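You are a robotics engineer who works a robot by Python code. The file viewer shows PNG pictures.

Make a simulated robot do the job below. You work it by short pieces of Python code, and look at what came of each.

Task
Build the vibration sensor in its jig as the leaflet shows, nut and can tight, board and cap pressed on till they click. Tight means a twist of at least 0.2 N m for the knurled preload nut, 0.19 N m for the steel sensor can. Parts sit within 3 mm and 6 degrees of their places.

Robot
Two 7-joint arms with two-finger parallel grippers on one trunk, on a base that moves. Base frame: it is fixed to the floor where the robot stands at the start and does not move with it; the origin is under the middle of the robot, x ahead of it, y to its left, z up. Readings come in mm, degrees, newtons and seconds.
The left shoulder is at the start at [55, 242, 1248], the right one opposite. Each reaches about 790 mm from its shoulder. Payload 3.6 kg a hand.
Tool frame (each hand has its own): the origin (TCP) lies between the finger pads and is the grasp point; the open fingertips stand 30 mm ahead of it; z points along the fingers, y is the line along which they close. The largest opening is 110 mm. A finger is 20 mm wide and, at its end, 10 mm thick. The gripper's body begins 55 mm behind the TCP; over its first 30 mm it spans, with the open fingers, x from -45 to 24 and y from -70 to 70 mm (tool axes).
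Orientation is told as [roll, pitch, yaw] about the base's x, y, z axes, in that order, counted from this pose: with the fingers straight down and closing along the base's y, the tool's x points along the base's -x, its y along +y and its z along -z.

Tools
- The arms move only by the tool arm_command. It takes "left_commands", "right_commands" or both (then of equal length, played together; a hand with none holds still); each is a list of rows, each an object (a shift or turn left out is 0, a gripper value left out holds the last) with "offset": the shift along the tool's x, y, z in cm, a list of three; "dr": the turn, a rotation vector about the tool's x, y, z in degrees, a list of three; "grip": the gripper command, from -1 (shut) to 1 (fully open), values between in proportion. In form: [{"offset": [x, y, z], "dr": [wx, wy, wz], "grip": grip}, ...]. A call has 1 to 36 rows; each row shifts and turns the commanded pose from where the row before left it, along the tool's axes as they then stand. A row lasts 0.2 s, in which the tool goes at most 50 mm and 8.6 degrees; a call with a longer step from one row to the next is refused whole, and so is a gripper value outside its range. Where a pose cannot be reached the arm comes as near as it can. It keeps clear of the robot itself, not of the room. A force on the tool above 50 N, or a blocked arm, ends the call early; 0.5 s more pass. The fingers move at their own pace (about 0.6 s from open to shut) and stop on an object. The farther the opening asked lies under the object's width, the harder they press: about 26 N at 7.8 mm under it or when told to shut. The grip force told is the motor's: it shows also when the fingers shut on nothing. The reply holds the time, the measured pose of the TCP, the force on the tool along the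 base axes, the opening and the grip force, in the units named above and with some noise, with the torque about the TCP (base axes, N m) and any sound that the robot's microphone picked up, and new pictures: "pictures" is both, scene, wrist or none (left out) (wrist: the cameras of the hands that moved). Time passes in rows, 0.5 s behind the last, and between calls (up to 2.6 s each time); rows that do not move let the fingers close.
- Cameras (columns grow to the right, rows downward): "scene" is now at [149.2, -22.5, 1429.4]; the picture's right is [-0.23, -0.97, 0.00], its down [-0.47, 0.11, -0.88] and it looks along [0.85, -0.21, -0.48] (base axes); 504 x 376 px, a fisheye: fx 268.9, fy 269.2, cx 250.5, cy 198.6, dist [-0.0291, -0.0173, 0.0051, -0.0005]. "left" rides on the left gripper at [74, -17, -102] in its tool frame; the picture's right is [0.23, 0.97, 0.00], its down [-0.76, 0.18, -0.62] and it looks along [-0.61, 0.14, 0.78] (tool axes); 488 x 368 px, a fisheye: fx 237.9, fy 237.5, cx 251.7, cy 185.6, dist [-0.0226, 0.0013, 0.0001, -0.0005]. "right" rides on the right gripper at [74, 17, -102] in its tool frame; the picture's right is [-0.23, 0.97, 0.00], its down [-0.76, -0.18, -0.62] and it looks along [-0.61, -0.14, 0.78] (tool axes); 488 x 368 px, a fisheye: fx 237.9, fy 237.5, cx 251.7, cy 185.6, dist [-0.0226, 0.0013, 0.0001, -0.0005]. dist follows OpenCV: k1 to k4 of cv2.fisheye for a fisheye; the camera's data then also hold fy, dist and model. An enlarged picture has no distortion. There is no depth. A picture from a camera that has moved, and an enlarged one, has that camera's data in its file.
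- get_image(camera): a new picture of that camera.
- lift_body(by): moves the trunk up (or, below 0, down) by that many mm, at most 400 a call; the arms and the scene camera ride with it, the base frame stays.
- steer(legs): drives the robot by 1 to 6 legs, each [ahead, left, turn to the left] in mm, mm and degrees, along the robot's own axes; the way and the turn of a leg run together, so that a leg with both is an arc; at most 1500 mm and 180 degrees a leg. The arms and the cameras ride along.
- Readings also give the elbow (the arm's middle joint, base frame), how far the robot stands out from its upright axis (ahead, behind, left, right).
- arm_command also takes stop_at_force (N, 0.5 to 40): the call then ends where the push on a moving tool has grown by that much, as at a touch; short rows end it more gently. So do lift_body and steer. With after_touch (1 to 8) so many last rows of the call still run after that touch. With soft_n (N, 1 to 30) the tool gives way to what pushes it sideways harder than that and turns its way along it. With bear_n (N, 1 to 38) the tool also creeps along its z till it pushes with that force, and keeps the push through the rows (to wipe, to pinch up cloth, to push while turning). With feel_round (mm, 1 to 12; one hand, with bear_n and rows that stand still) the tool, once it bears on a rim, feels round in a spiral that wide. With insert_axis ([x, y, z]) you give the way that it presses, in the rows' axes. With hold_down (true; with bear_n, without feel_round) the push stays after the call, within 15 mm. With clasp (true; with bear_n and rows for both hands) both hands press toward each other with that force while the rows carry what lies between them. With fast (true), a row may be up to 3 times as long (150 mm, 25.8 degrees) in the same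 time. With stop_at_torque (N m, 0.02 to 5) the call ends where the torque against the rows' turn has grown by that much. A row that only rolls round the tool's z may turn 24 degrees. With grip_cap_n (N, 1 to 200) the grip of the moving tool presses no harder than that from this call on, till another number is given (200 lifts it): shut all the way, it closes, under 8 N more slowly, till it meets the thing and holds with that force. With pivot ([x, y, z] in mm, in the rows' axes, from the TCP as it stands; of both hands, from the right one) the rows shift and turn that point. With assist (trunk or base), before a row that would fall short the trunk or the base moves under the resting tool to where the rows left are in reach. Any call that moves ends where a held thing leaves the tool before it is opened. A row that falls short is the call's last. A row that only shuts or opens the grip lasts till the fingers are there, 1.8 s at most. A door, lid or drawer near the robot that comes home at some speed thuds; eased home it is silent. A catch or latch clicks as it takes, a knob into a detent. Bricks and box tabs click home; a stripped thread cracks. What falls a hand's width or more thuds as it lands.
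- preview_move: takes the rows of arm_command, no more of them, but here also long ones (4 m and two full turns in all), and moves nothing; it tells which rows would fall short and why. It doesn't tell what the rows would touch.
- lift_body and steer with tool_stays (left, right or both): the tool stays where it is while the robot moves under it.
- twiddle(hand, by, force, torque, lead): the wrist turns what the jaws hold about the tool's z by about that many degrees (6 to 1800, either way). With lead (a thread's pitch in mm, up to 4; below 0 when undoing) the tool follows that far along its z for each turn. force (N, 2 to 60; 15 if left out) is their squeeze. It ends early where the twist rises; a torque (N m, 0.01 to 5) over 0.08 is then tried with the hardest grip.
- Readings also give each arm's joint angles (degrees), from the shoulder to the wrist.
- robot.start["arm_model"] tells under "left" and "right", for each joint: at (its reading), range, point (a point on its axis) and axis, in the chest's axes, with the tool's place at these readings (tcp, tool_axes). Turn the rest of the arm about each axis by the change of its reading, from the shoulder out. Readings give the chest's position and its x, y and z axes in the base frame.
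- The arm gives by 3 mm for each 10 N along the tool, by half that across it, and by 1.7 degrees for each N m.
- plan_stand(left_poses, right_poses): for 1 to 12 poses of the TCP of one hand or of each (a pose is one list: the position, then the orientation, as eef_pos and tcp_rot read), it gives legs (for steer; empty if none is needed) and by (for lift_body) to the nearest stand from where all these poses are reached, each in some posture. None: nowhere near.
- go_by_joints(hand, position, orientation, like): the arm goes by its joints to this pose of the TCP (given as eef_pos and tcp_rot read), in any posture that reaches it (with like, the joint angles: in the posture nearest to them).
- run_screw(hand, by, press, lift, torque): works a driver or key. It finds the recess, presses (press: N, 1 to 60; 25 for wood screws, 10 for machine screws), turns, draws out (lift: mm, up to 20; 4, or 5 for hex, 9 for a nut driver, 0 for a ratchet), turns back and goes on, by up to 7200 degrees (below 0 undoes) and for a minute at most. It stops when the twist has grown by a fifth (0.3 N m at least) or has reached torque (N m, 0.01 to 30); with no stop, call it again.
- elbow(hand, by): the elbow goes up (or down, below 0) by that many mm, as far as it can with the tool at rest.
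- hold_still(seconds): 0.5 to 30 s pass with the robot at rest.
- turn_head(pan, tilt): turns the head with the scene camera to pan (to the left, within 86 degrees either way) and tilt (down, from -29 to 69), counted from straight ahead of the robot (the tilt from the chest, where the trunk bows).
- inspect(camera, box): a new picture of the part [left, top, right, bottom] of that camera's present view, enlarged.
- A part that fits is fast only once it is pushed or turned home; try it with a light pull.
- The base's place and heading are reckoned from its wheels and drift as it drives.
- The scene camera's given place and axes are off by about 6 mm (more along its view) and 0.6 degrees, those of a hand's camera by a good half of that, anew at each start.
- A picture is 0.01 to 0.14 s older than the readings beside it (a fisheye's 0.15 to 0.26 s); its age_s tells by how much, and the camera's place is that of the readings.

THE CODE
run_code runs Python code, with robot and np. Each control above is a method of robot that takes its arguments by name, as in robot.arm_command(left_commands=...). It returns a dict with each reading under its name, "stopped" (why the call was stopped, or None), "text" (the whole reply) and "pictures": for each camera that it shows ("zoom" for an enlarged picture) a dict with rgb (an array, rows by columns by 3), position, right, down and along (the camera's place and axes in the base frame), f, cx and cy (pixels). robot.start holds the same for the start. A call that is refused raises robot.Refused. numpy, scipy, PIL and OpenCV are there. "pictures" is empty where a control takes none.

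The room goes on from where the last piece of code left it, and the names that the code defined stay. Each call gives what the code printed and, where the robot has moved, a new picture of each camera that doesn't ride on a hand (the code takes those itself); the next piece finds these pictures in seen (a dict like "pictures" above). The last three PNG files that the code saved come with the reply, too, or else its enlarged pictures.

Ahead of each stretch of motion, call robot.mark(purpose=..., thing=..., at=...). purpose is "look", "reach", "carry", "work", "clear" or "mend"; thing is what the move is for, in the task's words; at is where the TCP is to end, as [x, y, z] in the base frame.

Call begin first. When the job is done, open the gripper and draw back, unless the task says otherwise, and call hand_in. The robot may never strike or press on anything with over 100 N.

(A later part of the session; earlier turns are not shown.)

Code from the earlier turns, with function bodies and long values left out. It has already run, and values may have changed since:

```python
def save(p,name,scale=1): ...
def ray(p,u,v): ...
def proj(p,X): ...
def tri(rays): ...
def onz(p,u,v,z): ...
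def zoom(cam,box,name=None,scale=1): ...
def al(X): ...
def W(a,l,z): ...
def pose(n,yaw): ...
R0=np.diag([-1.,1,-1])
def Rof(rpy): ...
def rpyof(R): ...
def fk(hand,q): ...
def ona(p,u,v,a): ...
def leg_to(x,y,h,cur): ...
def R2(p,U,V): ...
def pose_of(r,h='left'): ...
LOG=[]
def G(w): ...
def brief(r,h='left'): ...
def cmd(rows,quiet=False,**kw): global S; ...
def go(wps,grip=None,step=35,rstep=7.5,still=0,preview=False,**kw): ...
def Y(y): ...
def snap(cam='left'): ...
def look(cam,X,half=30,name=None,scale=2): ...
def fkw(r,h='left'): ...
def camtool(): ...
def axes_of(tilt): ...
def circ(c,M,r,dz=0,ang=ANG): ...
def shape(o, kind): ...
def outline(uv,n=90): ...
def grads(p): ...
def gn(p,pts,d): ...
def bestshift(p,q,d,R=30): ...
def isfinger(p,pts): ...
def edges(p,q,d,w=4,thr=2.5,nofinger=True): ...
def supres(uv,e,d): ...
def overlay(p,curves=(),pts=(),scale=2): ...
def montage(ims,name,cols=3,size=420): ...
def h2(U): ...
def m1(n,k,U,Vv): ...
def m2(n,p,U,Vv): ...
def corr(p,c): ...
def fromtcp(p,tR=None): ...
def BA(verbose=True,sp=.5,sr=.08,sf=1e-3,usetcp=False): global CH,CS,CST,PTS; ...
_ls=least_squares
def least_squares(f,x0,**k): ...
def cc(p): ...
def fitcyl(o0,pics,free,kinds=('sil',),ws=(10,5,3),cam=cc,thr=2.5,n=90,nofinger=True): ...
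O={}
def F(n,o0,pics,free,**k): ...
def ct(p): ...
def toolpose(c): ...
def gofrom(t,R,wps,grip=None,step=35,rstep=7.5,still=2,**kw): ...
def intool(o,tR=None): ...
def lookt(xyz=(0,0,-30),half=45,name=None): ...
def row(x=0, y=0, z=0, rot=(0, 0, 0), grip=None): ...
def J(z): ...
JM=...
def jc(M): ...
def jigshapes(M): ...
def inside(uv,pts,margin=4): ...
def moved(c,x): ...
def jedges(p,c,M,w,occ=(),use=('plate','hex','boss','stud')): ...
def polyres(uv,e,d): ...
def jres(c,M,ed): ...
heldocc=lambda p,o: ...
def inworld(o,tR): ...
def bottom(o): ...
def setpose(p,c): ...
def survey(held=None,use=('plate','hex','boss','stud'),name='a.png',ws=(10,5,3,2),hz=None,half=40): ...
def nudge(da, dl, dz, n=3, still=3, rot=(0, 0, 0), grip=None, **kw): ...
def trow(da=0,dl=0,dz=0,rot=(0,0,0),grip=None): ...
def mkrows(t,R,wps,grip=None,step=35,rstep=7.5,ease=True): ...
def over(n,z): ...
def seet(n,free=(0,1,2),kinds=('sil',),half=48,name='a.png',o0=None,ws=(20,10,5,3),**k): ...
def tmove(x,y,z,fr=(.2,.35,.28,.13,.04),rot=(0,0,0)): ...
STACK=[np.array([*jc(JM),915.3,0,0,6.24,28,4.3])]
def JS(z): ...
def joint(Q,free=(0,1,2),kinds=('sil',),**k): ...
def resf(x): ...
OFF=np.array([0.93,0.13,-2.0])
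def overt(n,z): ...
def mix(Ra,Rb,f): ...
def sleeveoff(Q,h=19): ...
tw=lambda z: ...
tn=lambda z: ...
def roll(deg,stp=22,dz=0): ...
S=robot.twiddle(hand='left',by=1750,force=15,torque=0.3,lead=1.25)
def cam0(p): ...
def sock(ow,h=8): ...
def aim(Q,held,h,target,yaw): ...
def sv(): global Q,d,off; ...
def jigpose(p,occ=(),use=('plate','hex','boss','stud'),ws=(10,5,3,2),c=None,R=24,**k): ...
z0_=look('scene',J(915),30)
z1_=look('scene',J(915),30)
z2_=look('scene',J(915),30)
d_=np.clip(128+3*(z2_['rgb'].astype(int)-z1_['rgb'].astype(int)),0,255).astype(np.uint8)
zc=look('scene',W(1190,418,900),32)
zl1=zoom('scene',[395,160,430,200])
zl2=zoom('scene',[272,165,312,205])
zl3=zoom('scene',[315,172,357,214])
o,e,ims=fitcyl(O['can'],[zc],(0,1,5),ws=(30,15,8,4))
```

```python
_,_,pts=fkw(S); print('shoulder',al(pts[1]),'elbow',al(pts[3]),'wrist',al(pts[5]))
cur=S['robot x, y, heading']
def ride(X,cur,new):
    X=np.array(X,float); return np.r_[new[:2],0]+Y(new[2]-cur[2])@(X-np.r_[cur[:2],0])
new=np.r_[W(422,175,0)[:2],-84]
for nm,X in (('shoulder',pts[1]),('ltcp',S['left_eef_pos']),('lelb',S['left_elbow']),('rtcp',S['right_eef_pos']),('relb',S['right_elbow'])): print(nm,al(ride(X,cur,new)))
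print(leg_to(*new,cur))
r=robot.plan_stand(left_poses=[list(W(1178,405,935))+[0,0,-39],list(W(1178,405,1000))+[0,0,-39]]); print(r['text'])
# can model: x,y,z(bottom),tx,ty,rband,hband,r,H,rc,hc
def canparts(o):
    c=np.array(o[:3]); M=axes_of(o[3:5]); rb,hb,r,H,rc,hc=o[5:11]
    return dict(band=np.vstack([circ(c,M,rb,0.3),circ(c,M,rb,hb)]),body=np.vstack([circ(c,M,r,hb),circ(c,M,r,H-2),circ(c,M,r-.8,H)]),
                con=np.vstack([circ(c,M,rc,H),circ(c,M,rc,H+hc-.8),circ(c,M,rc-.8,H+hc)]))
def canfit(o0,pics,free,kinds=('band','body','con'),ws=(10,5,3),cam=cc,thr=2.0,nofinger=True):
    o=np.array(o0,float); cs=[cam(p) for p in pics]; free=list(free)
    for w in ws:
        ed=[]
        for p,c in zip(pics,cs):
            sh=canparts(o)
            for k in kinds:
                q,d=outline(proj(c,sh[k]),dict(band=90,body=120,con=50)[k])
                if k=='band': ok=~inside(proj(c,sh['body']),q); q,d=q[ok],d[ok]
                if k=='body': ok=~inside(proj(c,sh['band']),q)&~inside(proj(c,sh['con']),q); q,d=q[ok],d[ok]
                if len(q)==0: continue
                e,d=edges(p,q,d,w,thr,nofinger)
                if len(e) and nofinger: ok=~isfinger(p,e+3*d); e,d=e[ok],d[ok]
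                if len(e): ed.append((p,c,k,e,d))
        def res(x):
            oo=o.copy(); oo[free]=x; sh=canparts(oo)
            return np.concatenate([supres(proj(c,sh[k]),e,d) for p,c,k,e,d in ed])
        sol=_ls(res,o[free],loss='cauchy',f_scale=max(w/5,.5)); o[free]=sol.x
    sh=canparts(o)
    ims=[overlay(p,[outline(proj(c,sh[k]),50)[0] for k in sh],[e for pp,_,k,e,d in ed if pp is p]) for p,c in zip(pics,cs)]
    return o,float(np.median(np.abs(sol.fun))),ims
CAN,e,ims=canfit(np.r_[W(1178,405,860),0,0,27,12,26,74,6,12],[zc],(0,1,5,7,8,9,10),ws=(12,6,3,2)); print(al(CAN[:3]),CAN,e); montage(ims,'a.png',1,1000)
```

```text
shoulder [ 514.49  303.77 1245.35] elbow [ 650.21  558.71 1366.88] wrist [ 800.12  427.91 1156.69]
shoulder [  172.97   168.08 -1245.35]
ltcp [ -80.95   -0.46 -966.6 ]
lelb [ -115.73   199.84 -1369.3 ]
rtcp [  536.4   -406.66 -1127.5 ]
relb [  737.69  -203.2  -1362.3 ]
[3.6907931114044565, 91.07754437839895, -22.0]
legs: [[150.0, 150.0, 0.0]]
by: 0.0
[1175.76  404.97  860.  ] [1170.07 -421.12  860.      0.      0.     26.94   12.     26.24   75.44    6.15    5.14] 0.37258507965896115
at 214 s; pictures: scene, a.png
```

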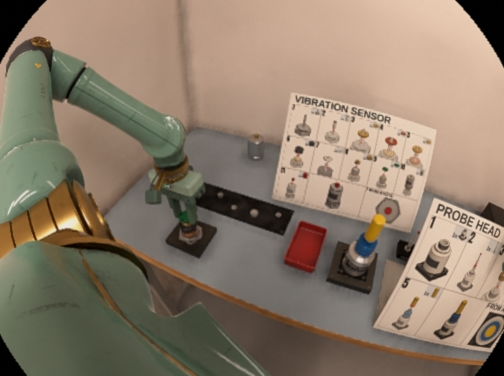

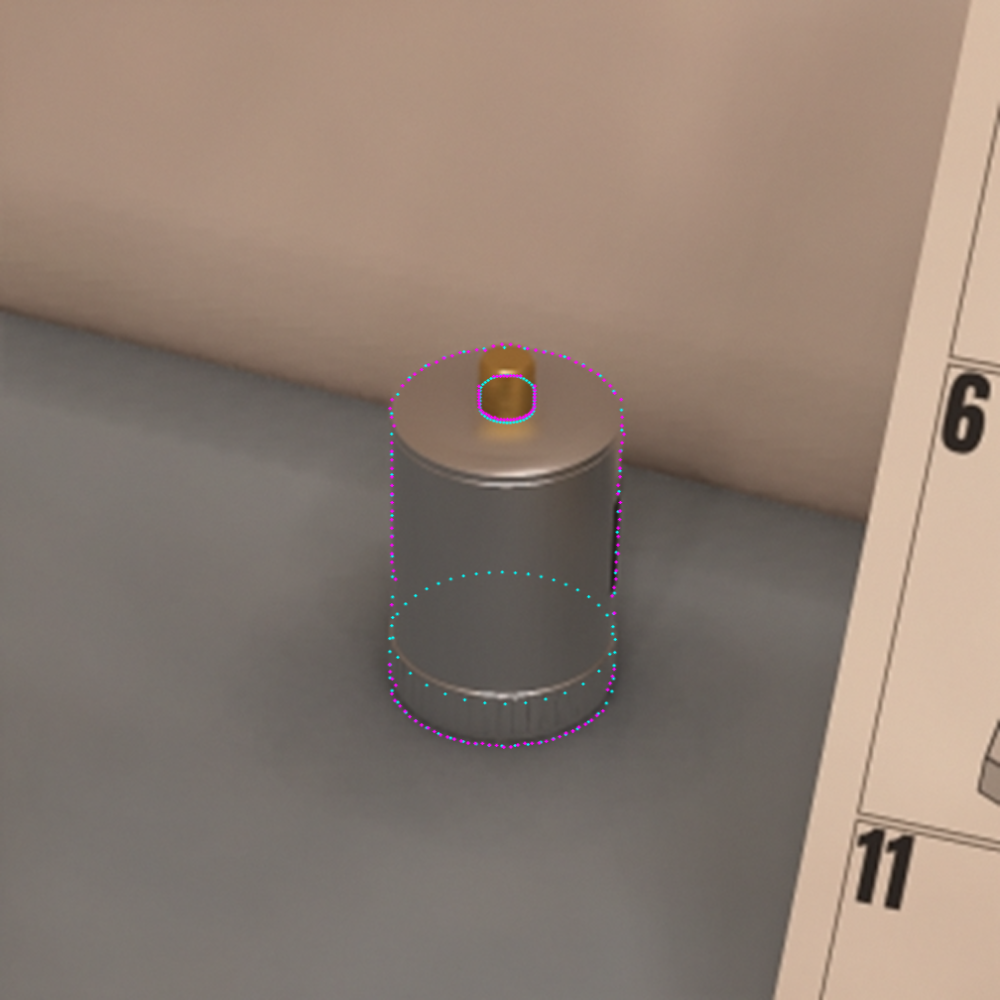

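```python
def ride(X,cur,new):
    X=np.array(X,float); return np.r_[new[:2],0]+Y(new[2]-cur[2])@R0@(X-np.r_[cur[:2],0])
new=np.r_[W(422,180,0)[:2],-84]
for nm,X in (('shoulder',pts[1]),('ltcp',S['left_eef_pos']),('lelb',S['left_elbow']),('rtcp',S['right_eef_pos']),('relb',S['right_elbow'])): print(nm,al(ride(X,cur,new)))
CAN[6]=14; CAN[10]=13
CAN,e,ims=canfit(CAN,[zc],(0,1,5,7,8,9,10),ws=(4,3,2)); print(al(CAN[:3]),CAN,e)
robot.mark(purpose="clear", thing="board", at=W(830,425,1025).tolist())
t,R=pose_of(S)
rows=[trow(dz=-1.2,grip=G(44)),{'grip':G(48)}]+mkrows(t,R,[(t+[0,0,22],R),(W(830,425,1025),Y(-30))],grip=G(78))
cmd(rows)
z3_=look('scene',J(915),30,'a.png')
```

```text
shoulder [ 633.25  312.05 1245.35]
ltcp [938.02 312.19 966.6 ]
lelb [ 856.14  498.26 1369.3 ]
rtcp [ 648.6  -367.79 1127.5 ]
relb [ 368.35 -309.71 1362.3 ]
[1175.79  405.02  860.  ] [1170.12 -421.11  860.      0.      0.     26.99   14.     26.22   75.35    6.21   13.06] 0.26253201714413876
t=215.5 stopped=None pos=[ 912.8 -188.2 1025.3] al=[ 829.31  425.29 1025.3 ] rot=[0.5, -0.3, -30.0] F=[0.3, -0.6, 0.5] M=[0.03, 0.01, 0.02] w=78.3 gf=0.1
   q=[4.6, 124.1, -32.0, 123.1, 121.4, -54.6, 63.1] elbow al=[ 643.46  538.02 1408.4 ] chest=[368.6, -182.9, 1247.2]
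   >> left joints allow a turn about the tool's z of: [250.0, -140.0]
at 216 s; pictures: scene, a.png
```

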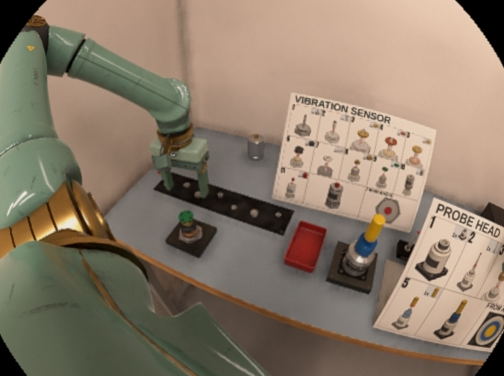

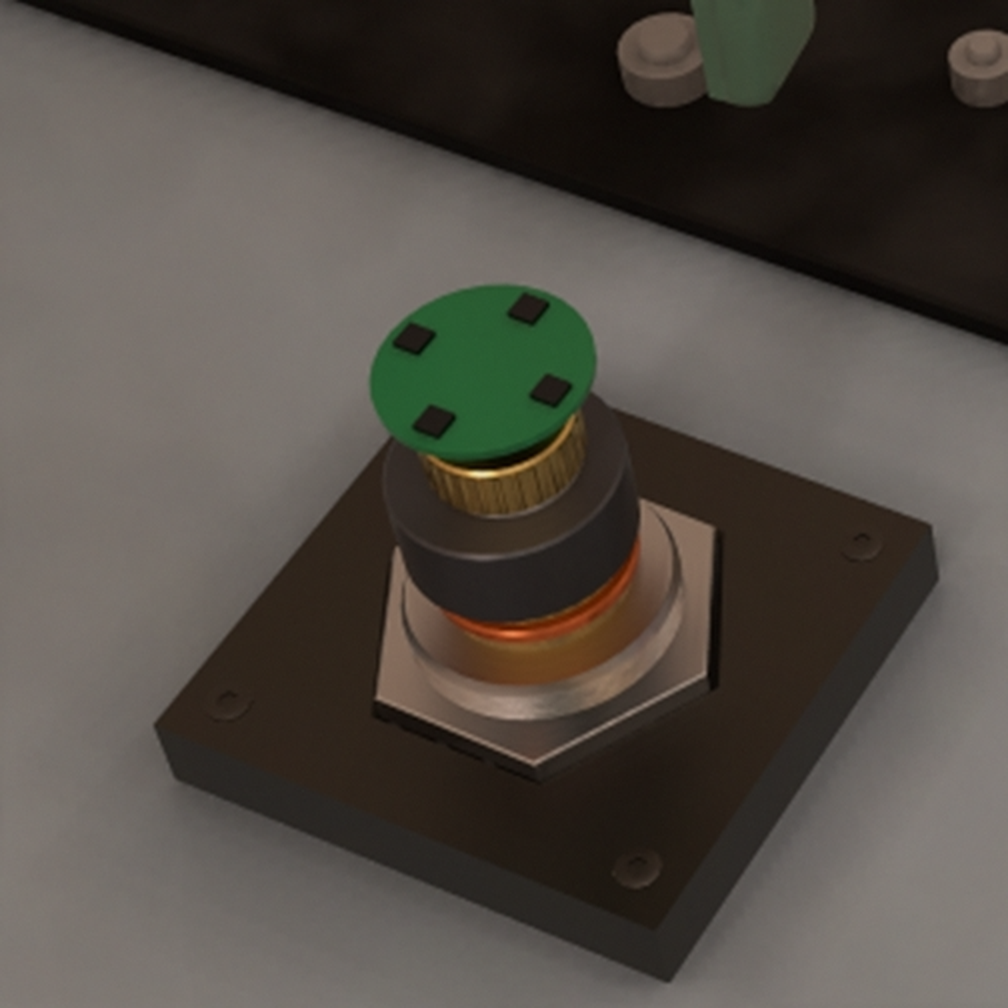

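```python
STACK.append(np.r_[JS(942),0,0,18,1.6,4])
Q=survey(None,use=('plate','hex','boss'),name='b.png'); print(JM)
Q_board=Q
cur=S['robot x, y, heading']; OLD=list(cur)
robot.mark(purpose="reach", thing="steel sensor can", at=np.r_[CAN[:2],935].tolist())
S=robot.steer(legs=[leg_to(*new,cur)]); LOG.append(S); brief(S); print(S['robot x, y, heading'],new)
_,_,pts=fkw(S); print('shoulder',al(pts[1]))
ph=snap(); save(ph,'a.png',2)
```

```text
left base in pocket [-0.16 -0.14] -0.96 cam corr [0.46 0.39 1.88] [ 0.16  1.15 -0.88]
tool by hand camera [ 829.34  424.26 1023.97] [  0.05   0.77 -30.89] minus reading [ 0.04 -1.03 -1.33] fit 0.25
   scene base in pocket [-0.42 -0.13] -0.91 cam corr [-0.63 -0.66  1.3 ] [0.04 0.1  0.01]
{'yaw': -38.25, 'pc': array([ 881.18, -172.78]), 'pa': np.float64(45.70192116665255), 'pl': np.float64(49.90167645135208), 'pz': 874.0, 'hx': np.float64(-0.21263033054910327), 'hy': np.float64(-0.01044933123765203), 'hyaw': np.float64(-0.9553565090454532), 'hR': np.float64(32.24758357593332), 'hz': np.float64(877.3545030774301), 'br': np.float64(22.696571493991435), 'bz': np.float64(887.1499475860801), 'sz': np.float64(939.6870360214656), 'sr': np.float64(3.9296422640236623)}
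t=217.1 stopped=None pos=[ 950.3 -366.  1026.5] al=[ 969.94  310.22 1026.5 ] rot=[0.4, -0.3, -51.9] F=[0.4, -0.7, 0.8] M=[0.01, -0.04, 0.01] w=78.3 gf=0.1
   q=[4.7, 124.1, -32.1, 123.2, 121.3, -54.6, 63.1] elbow al=[ 843.57  485.27 1408.3 ] chest=[446.2, -158.4, 1248.2]
[444.9, -120.4, -83.7] [ 441.67 -124.15  -84.  ]
shoulder [ 630.96  314.09 1246.53]
at 217 s; pictures: scene, b.png, a.png
```

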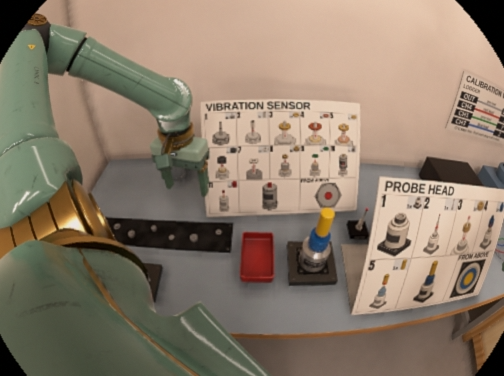

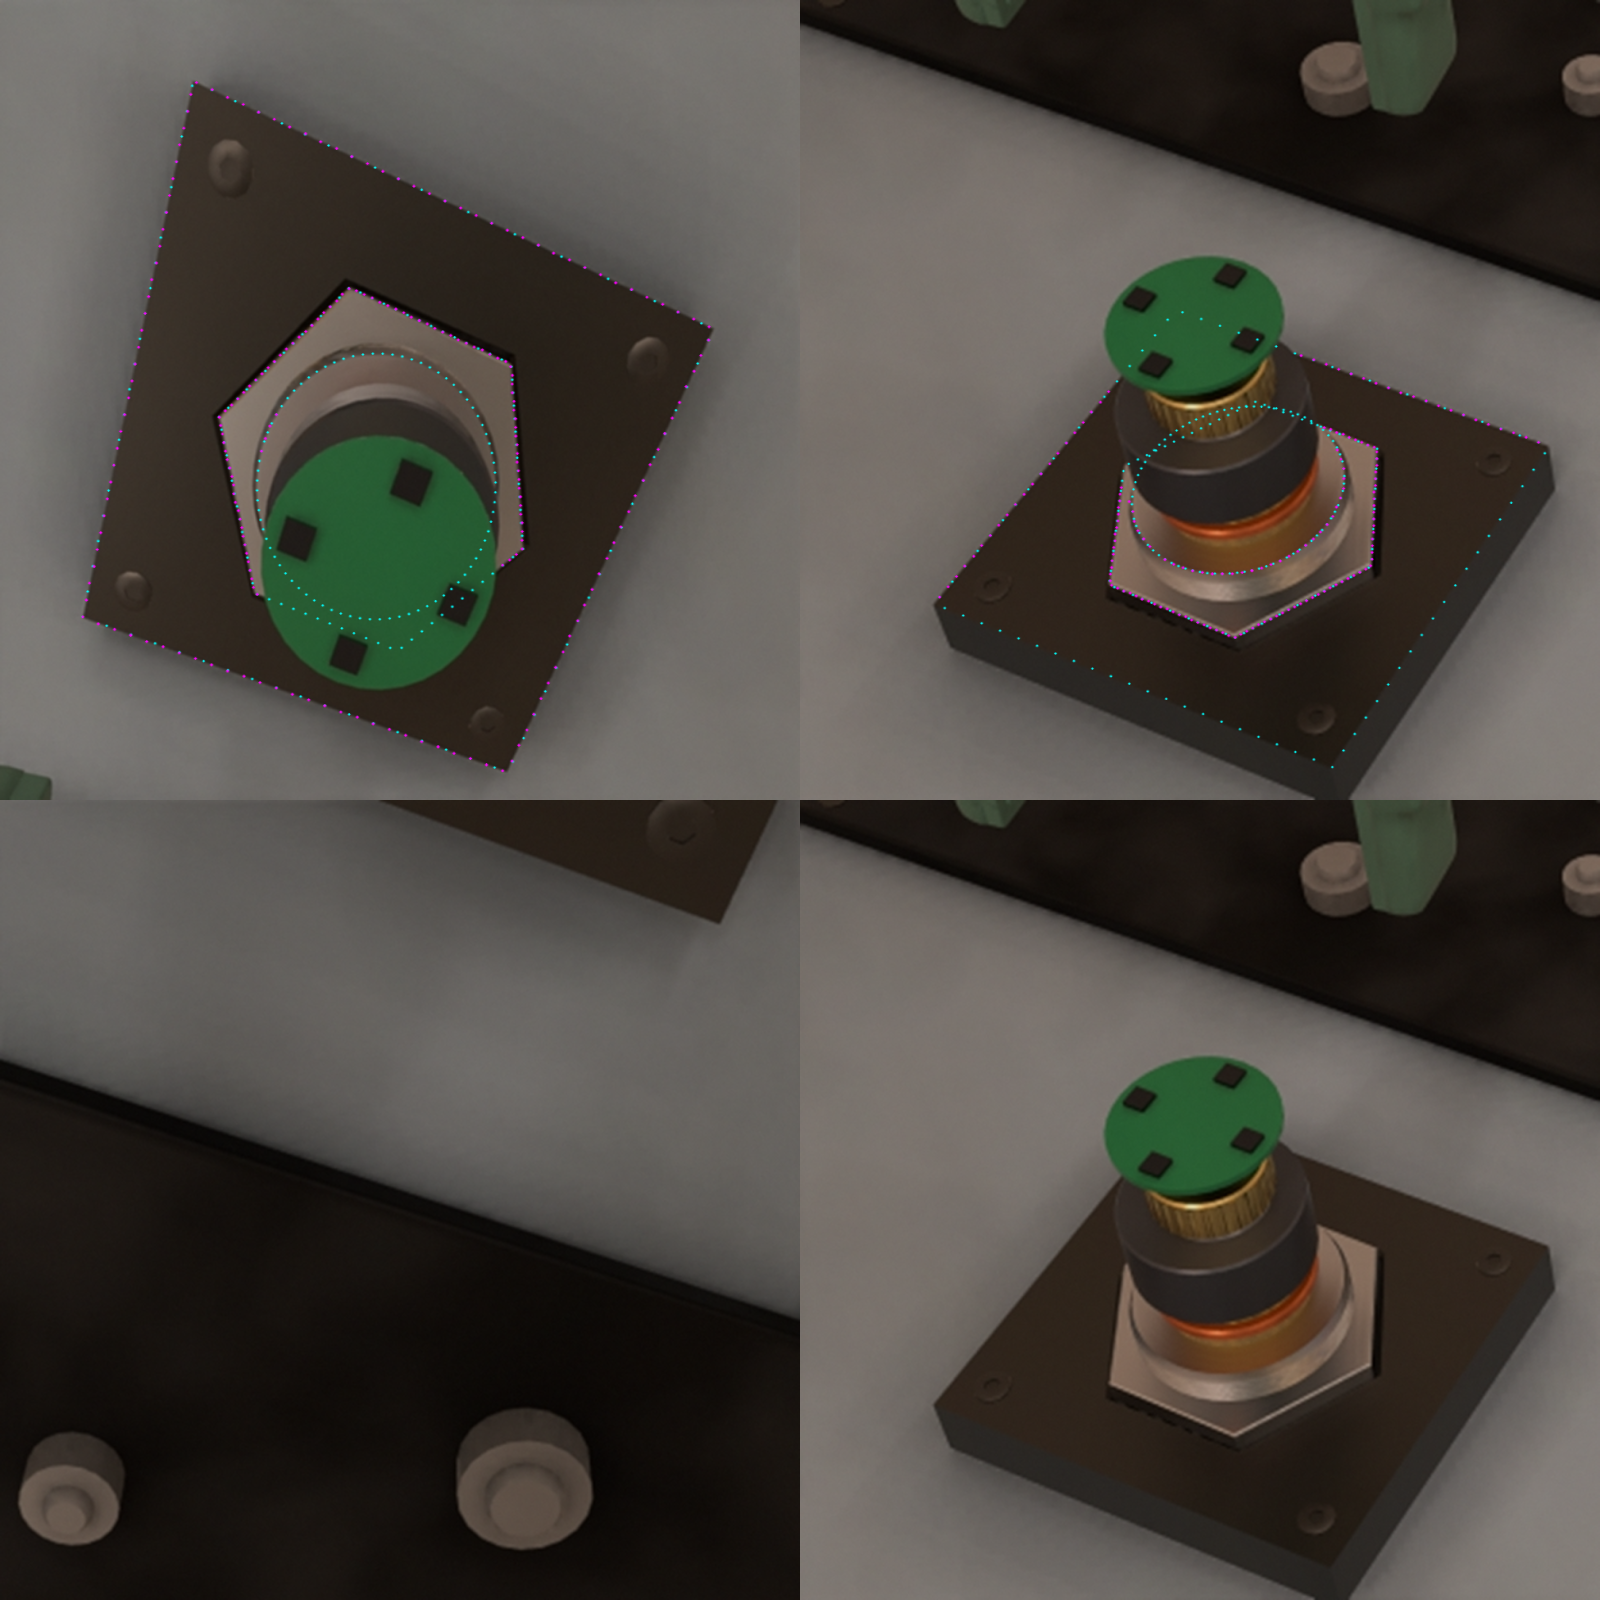

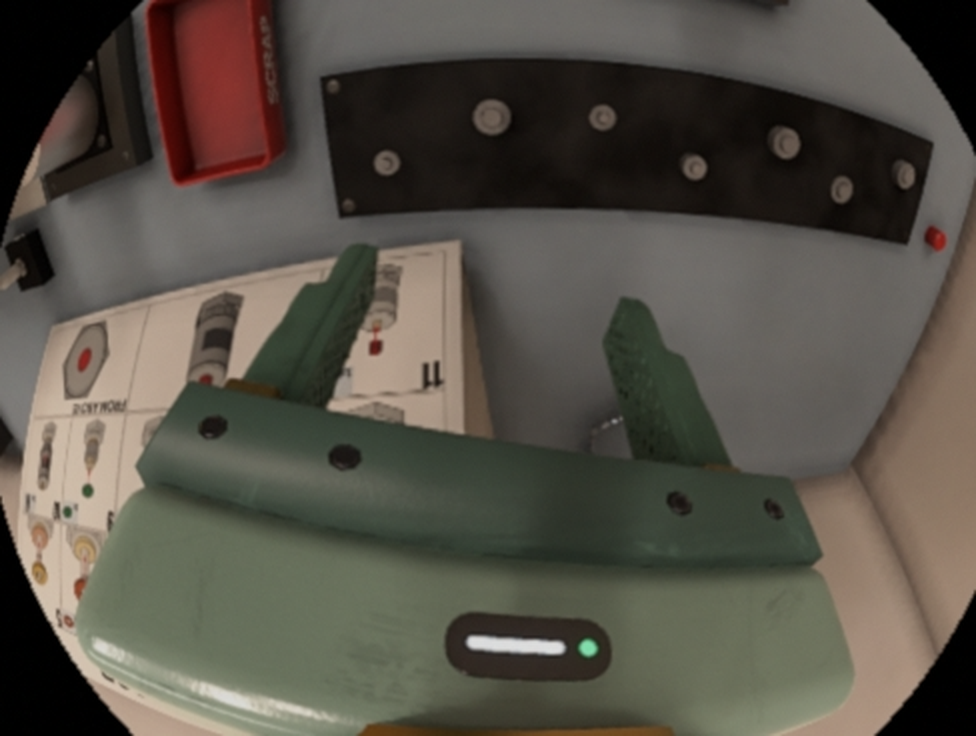

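```python
wps=[(W(1060,392,1018),Y(-45)),(np.r_[CAN[:2],992],Y(-39))]
go(wps+[(np.r_[CAN[:2],930],Y(-39))],preview=True)
go(wps,still=1)
zh=look('left',np.r_[CAN[:2],905],60); zs=look('scene',np.r_[CAN[:2],915],32)
sh=canparts(CAN)
montage([overlay(p,[outline(proj(cam0(p),sh[k]),50)[0] for k in sh]) for p in (zh,zs)],'a.png',2,800)
```

```text
every row is in reach
t=219.8 stopped=None pos=[1172.4 -424.8  991.2] al=[1179.88  403.57  991.2 ] rot=[-0.2, -0.1, -39.2] F=[0.6, 0.2, -0.3] M=[0.04, 0.02, -0.01] w=78.3 gf=0.0
   q=[-47.9, 109.0, 14.8, 56.2, 146.1, -76.8, 35.9] elbow al=[ 911.51  448.65 1288.8 ] chest=[446.3, -158.9, 1248.1]
   >> left joints allow a turn about the tool's z of: [210.0, -140.0]
   err [ 4.09 -1.45 -0.8 ] [-0.22  0.05 -0.2 ]
at 220 s; pictures: scene, a.png
```

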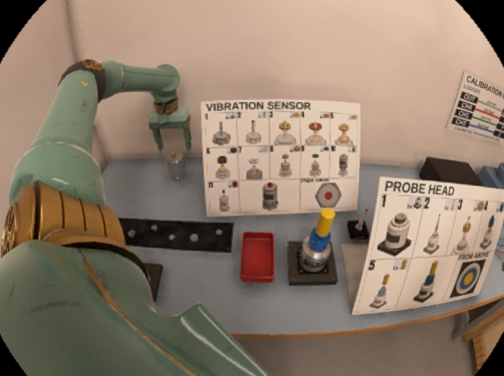

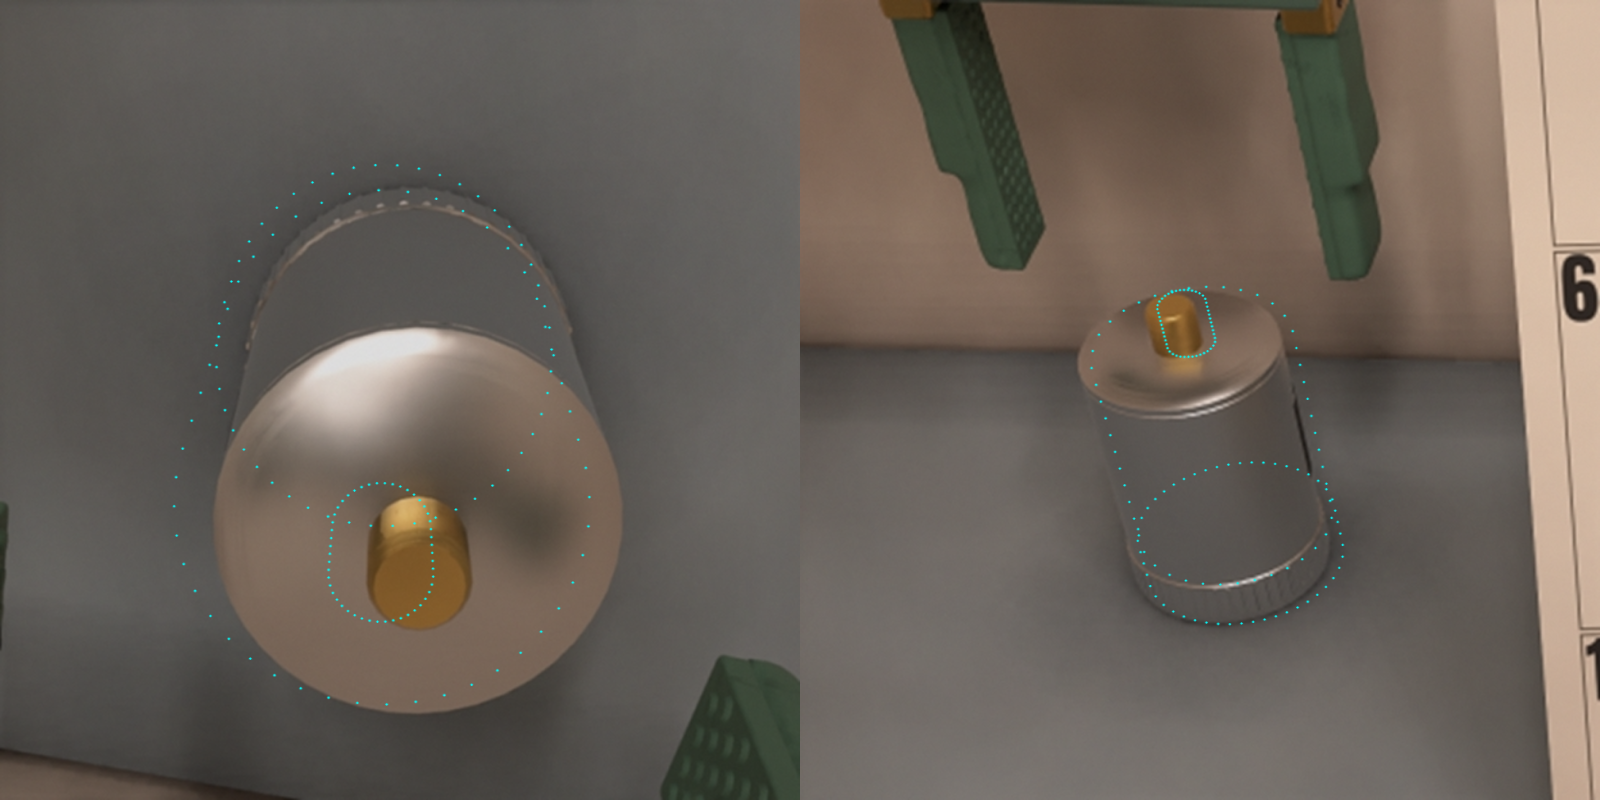

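```python
c0_=CAN.copy(); c0_[:3]+=W(1,4.5,0)
zh=look('left',np.r_[c0_[:2],905],48)
o1,e,ims=canfit(c0_,[zh],(0,1,2),ws=(12,6,3,2),cam=cam0); print('hand',al(o1[:3]),e)
o2,e,ims2=canfit(c0_,[zs],(0,1),ws=(8,4,3,2),cam=cam0); print('scene',al(o2[:3]),e)
o3,e,ims3=canfit(o1,[zh],(0,1,5,7,8,9,10),ws=(4,3,2),cam=cam0); print('hand dims',al(o3[:3]),o3[3:],e)
o4,e,ims4=canfit(o2,[zs],(0,1,5,7,8,9,10),ws=(4,3,2),cam=cam0); print('scene dims',al(o4[:3]),o4[3:],e)
montage(ims+ims2+ims3+ims4,'a.png',2,800)
```

```text
hand [1177.39  410.02  857.93] 0.4510628353061037
scene [1174.09  407.84  860.  ] 0.45929801717753094
hand dims [1179.54  410.66  857.93] [ 0.    0.   28.1  14.   26.97 70.72  6.54 11.99] 0.37369292798240394
scene dims [1174.12  407.86  860.  ] [ 0.    0.   26.86 14.   26.23 75.88  6.22 12.23] 0.32147942791573314
at 220 s; pictures: a.png
```

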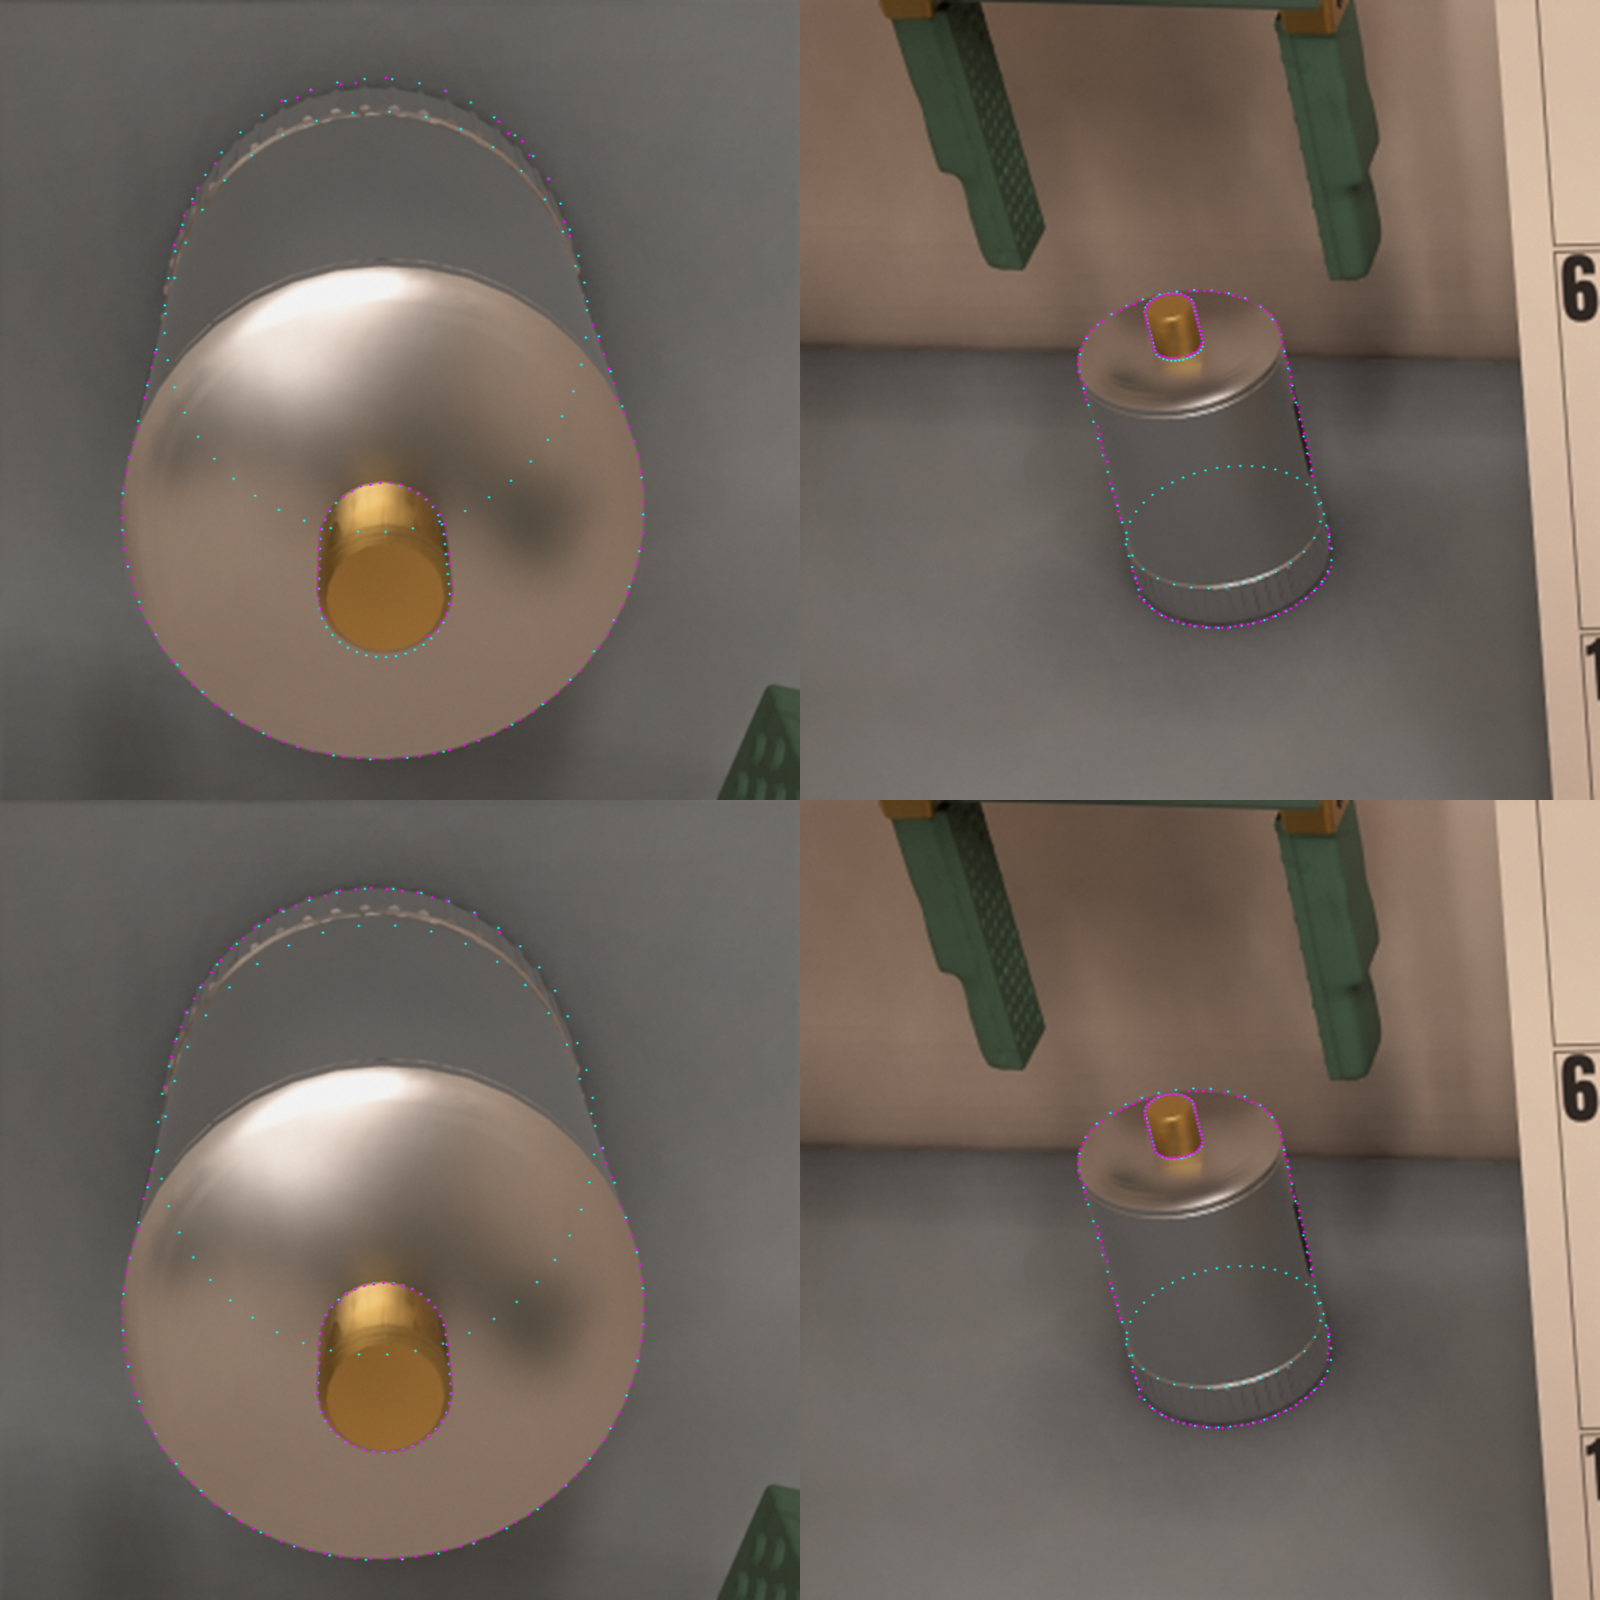

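```python
CAN=np.r_[W(1176.8,409.9,860),0,0,27,14,26,74.5,6.3,12]
robot.mark(purpose="reach", thing="steel sensor can", at=np.r_[CAN[:2],933].tolist())
cmd(tmove(-2.3,6.0,-58.5)+[{}])
def canintool(o,tR=None):
    return intool(o,tR)
zh=lookt((0,0,-10),75)
ot,e,ims=canfit(intool(CAN),[zh],(0,1,2),kinds=('body','con'),ws=(20,10,5,3),cam=ct); print('in tool',ot,e)
zs=look('scene',np.r_[CAN[:2],915],32)
montage(ims+[overlay(zs)],'a.png',2,800)
```

```text
t=221.2 stopped=None pos=[1171.7 -415.1  935.2] al=[1173.25  410.69  935.2 ] rot=[-0.1, -0.1, -39.2] F=[0.5, 0.7, 0.0] M=[0.0, 0.05, -0.03] w=78.3 gf=0.1
   q=[-62.3, 109.7, 19.3, 53.7, 149.2, -67.4, 29.3] elbow al=[ 920.7   438.34 1263.6 ] chest=[447.0, -159.0, 1247.9]
   >> left joints allow a turn about the tool's z of: [200.0, -150.0]
in tool [  2.35  -0.16 -75.05   0.1    0.1   27.    14.    26.    74.5    6.3   12.  ] 0.6690151607875521
at 221 s; pictures: scene, a.png
```

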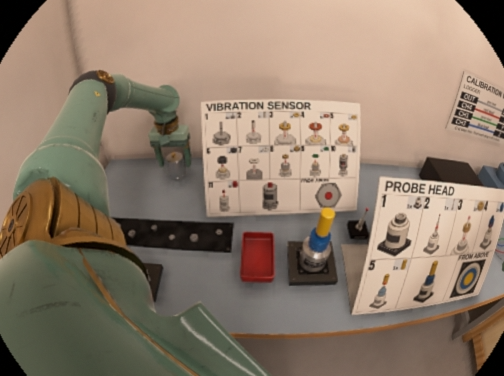

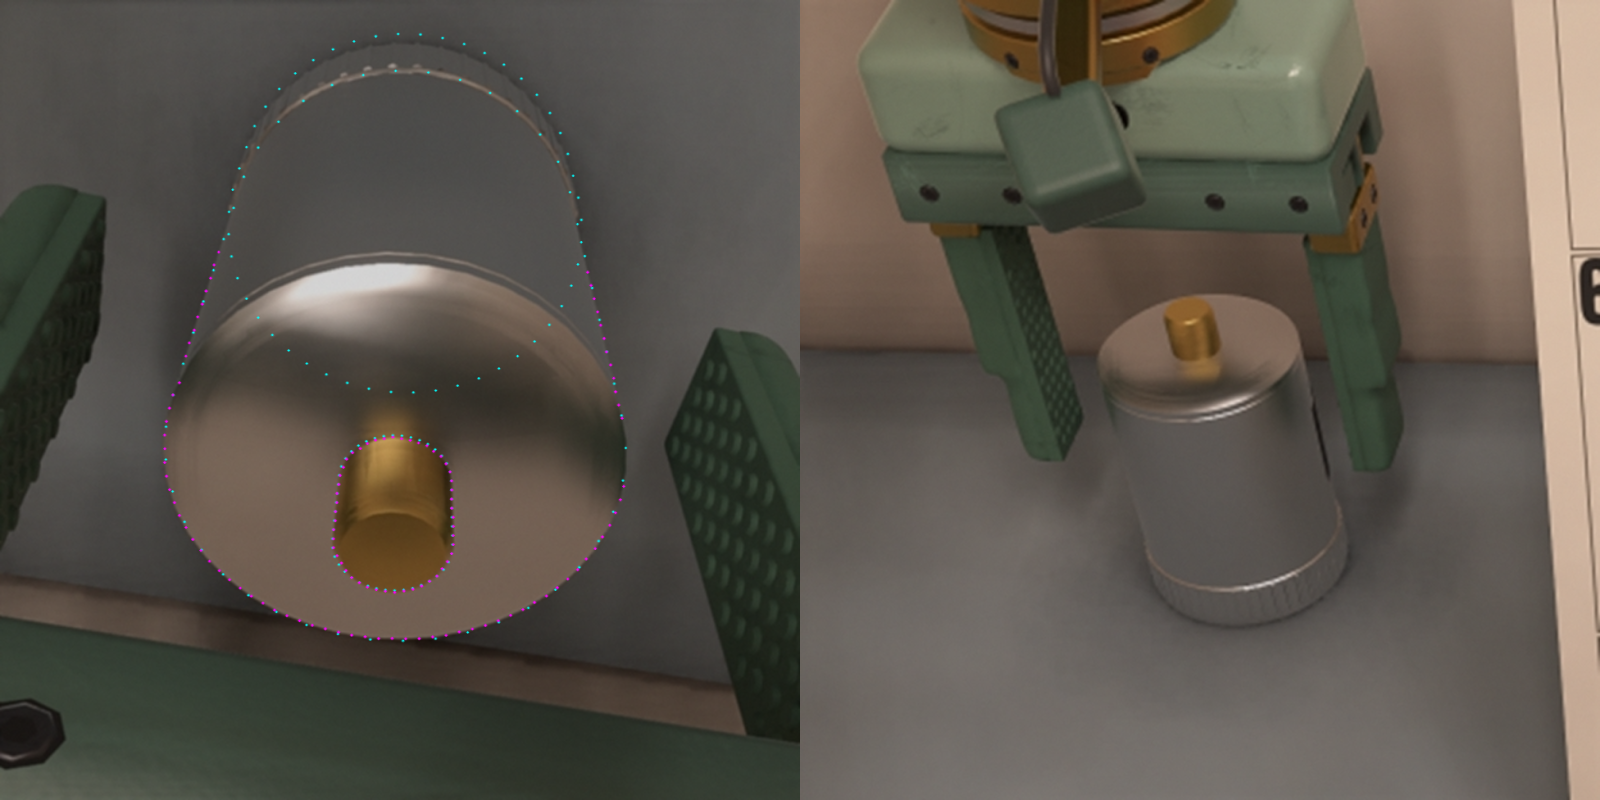

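```python
rows=tmove(1.2,-0.3,-5,fr=(.45,.4,.15))
for r_ in rows: r_['grip']=G(60)
cmd(rows+[{}])
zh=lookt((0,0,-10),75)
ot[2]+=5; ot[0]-=1.2
ot,e,ims=canfit(ot,[zh],(0,1,2),kinds=('body','con'),ws=(12,6,3),cam=ct); print('in tool',ot,e)
if abs(ot[0]-OFF[0])<0.9 and abs(ot[1]-OFF[1])<1.5:
    cmd([{'grip':-1},{}],grip_cap_n=25)
    zh=lookt((0,0,-10),75)
    ot,e,ims=canfit(ot,[zh],(0,1,2),kinds=('body','con'),ws=(8,5,3),cam=ct); print('in tool',ot,e)
montage(ims,'a.png',1,900)
```

```text
t=223.2 stopped=None pos=[1174.5 -414.8  929.5] al=[1175.25  412.68  929.5 ] rot=[0.1, -0.1, -38.9] F=[0.3, 0.8, 0.5] M=[-0.01, -0.03, 0.02] w=59.1 gf=0.1
   q=[-65.5, 110.5, 20.6, 51.8, 151.1, -67.1, 27.8] elbow al=[ 921.81  436.79 1258.1 ] chest=[447.0, -158.9, 1247.9]
   >> left joints allow a turn about the tool's z of: [200.0, -150.0]
in tool [  1.31  -0.95 -69.52   0.1    0.1   27.    14.    26.    74.5    6.3   12.  ] 0.6476086804176759
t=224.0 stopped=None pos=[1174.6 -415.2  929.8] al=[1175.58  412.43  929.8 ] rot=[0.2, -0.2, -38.9] F=[2.2, -0.5, 1.6] M=[0.0, -0.05, -0.01] w=53.0 gf=25.6
   q=[-65.3, 110.5, 20.5, 52.0, 150.8, -66.9, 28.0] elbow al=[ 920.99  435.11 1260.9 ] chest=[447.0, -158.8, 1247.9]
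   >> left_mean force: [0.81, -0.45, 0.86]
   >> right_mean force: [-0.07, 0.23, 0.13]
   >> left joints allow a turn about the tool's z of: [200.0, -150.0]
in tool [  0.64   0.24 -70.31   0.1    0.1   27.    14.    26.    74.5    6.3   12.  ] 0.5902941604267937
at 224 s; pictures: scene, a.png
```

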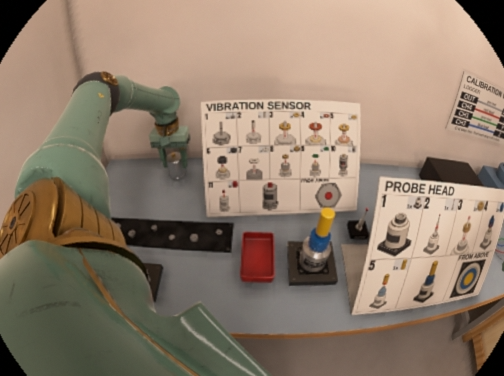

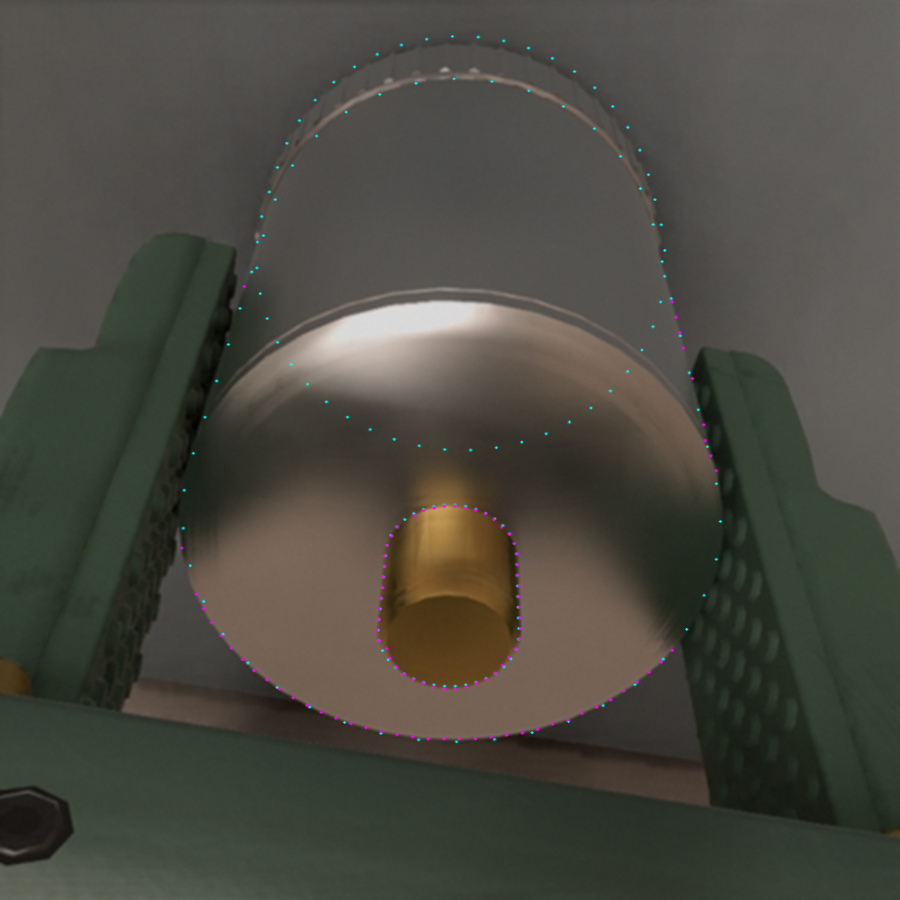

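```python
CT=ot.copy()
cur=S['robot x, y, heading']; new=np.r_[W(386,137,0)[:2],-63.5]
_,_,pts=fkw(S)
for nm,X in (('shoulder',pts[1]),('rtcp',S['right_eef_pos']),('relb',S['right_elbow'])): print(nm,al(ride(X,cur,new)))
Xm=ride(W(850,440,1035),new,cur); print('mid',al(Xm))
robot.mark(purpose="carry", thing="steel sensor can", at=JS(950).tolist())
t,R=pose_of(S)
go([(t+W(-3,0,25),R),(t+W(-40,-5,65),Y(-43)),(Xm,Y(-57))],step=30)
print(al(ride(S['left_elbow'],cur,new)))
if S['stopped'] is None and S['left_grip_width']>50 and al(ride(S['left_elbow'],cur,new))[1]<640:
    S=robot.steer(legs=[leg_to(*new,S['robot x, y, heading'])]); LOG.append(S); brief(S); print(S['robot x, y, heading'],new)
    _,_,pts=fkw(S); print('shoulder',al(pts[1]))
ph=snap(); save(ph,'a.png',2)
```

```text
shoulder [ 538.2   330.86 1246.15]
rtcp [ 791.36 -299.76 1127.  ]
relb [ 507.34 -343.9  1360.3 ]
mid [ 961.95  309.83 1035.  ]
t=227.1 stopped=None pos=[ 944.7 -362.1 1035.7] al=[ 963.13  309.75 1035.7 ] rot=[-0.1, 0.1, -57.1] F=[1.1, -0.3, -2.7] M=[-0.02, 0.02, 0.0] w=53.0 gf=26.3
   q=[10.3, 122.5, -33.6, 124.7, 122.1, -59.4, 59.9] elbow al=[ 829.64  498.45 1402.4 ] chest=[447.2, -158.7, 1248.1]
   >> left joints allow a turn about the tool's z of: [250.0, -150.0]
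   err [ 1.19 -0.07  0.7 ] [ 0.03  0.14 -0.1 ]
[ 660.93  571.66 1402.4 ]
t=228.7 stopped=None pos=[ 936.4 -198.8 1036.4] al=[ 854.34  431.82 1036.4 ] rot=[-0.2, 0.1, -38.0] F=[0.3, 0.3, -3.4] M=[0.0, 0.01, 0.01] w=53.0 gf=26.4
   q=[10.4, 122.5, -33.6, 124.7, 122.1, -59.3, 59.9] elbow al=[ 665.85  567.95 1403.6 ] chest=[402.0, -169.7, 1247.7]
[386.0, -137.8, -64.3] [ 386.67 -135.1   -63.5 ]
shoulder [ 541.06  329.49 1245.83]
at 229 s; pictures: scene, a.png
```

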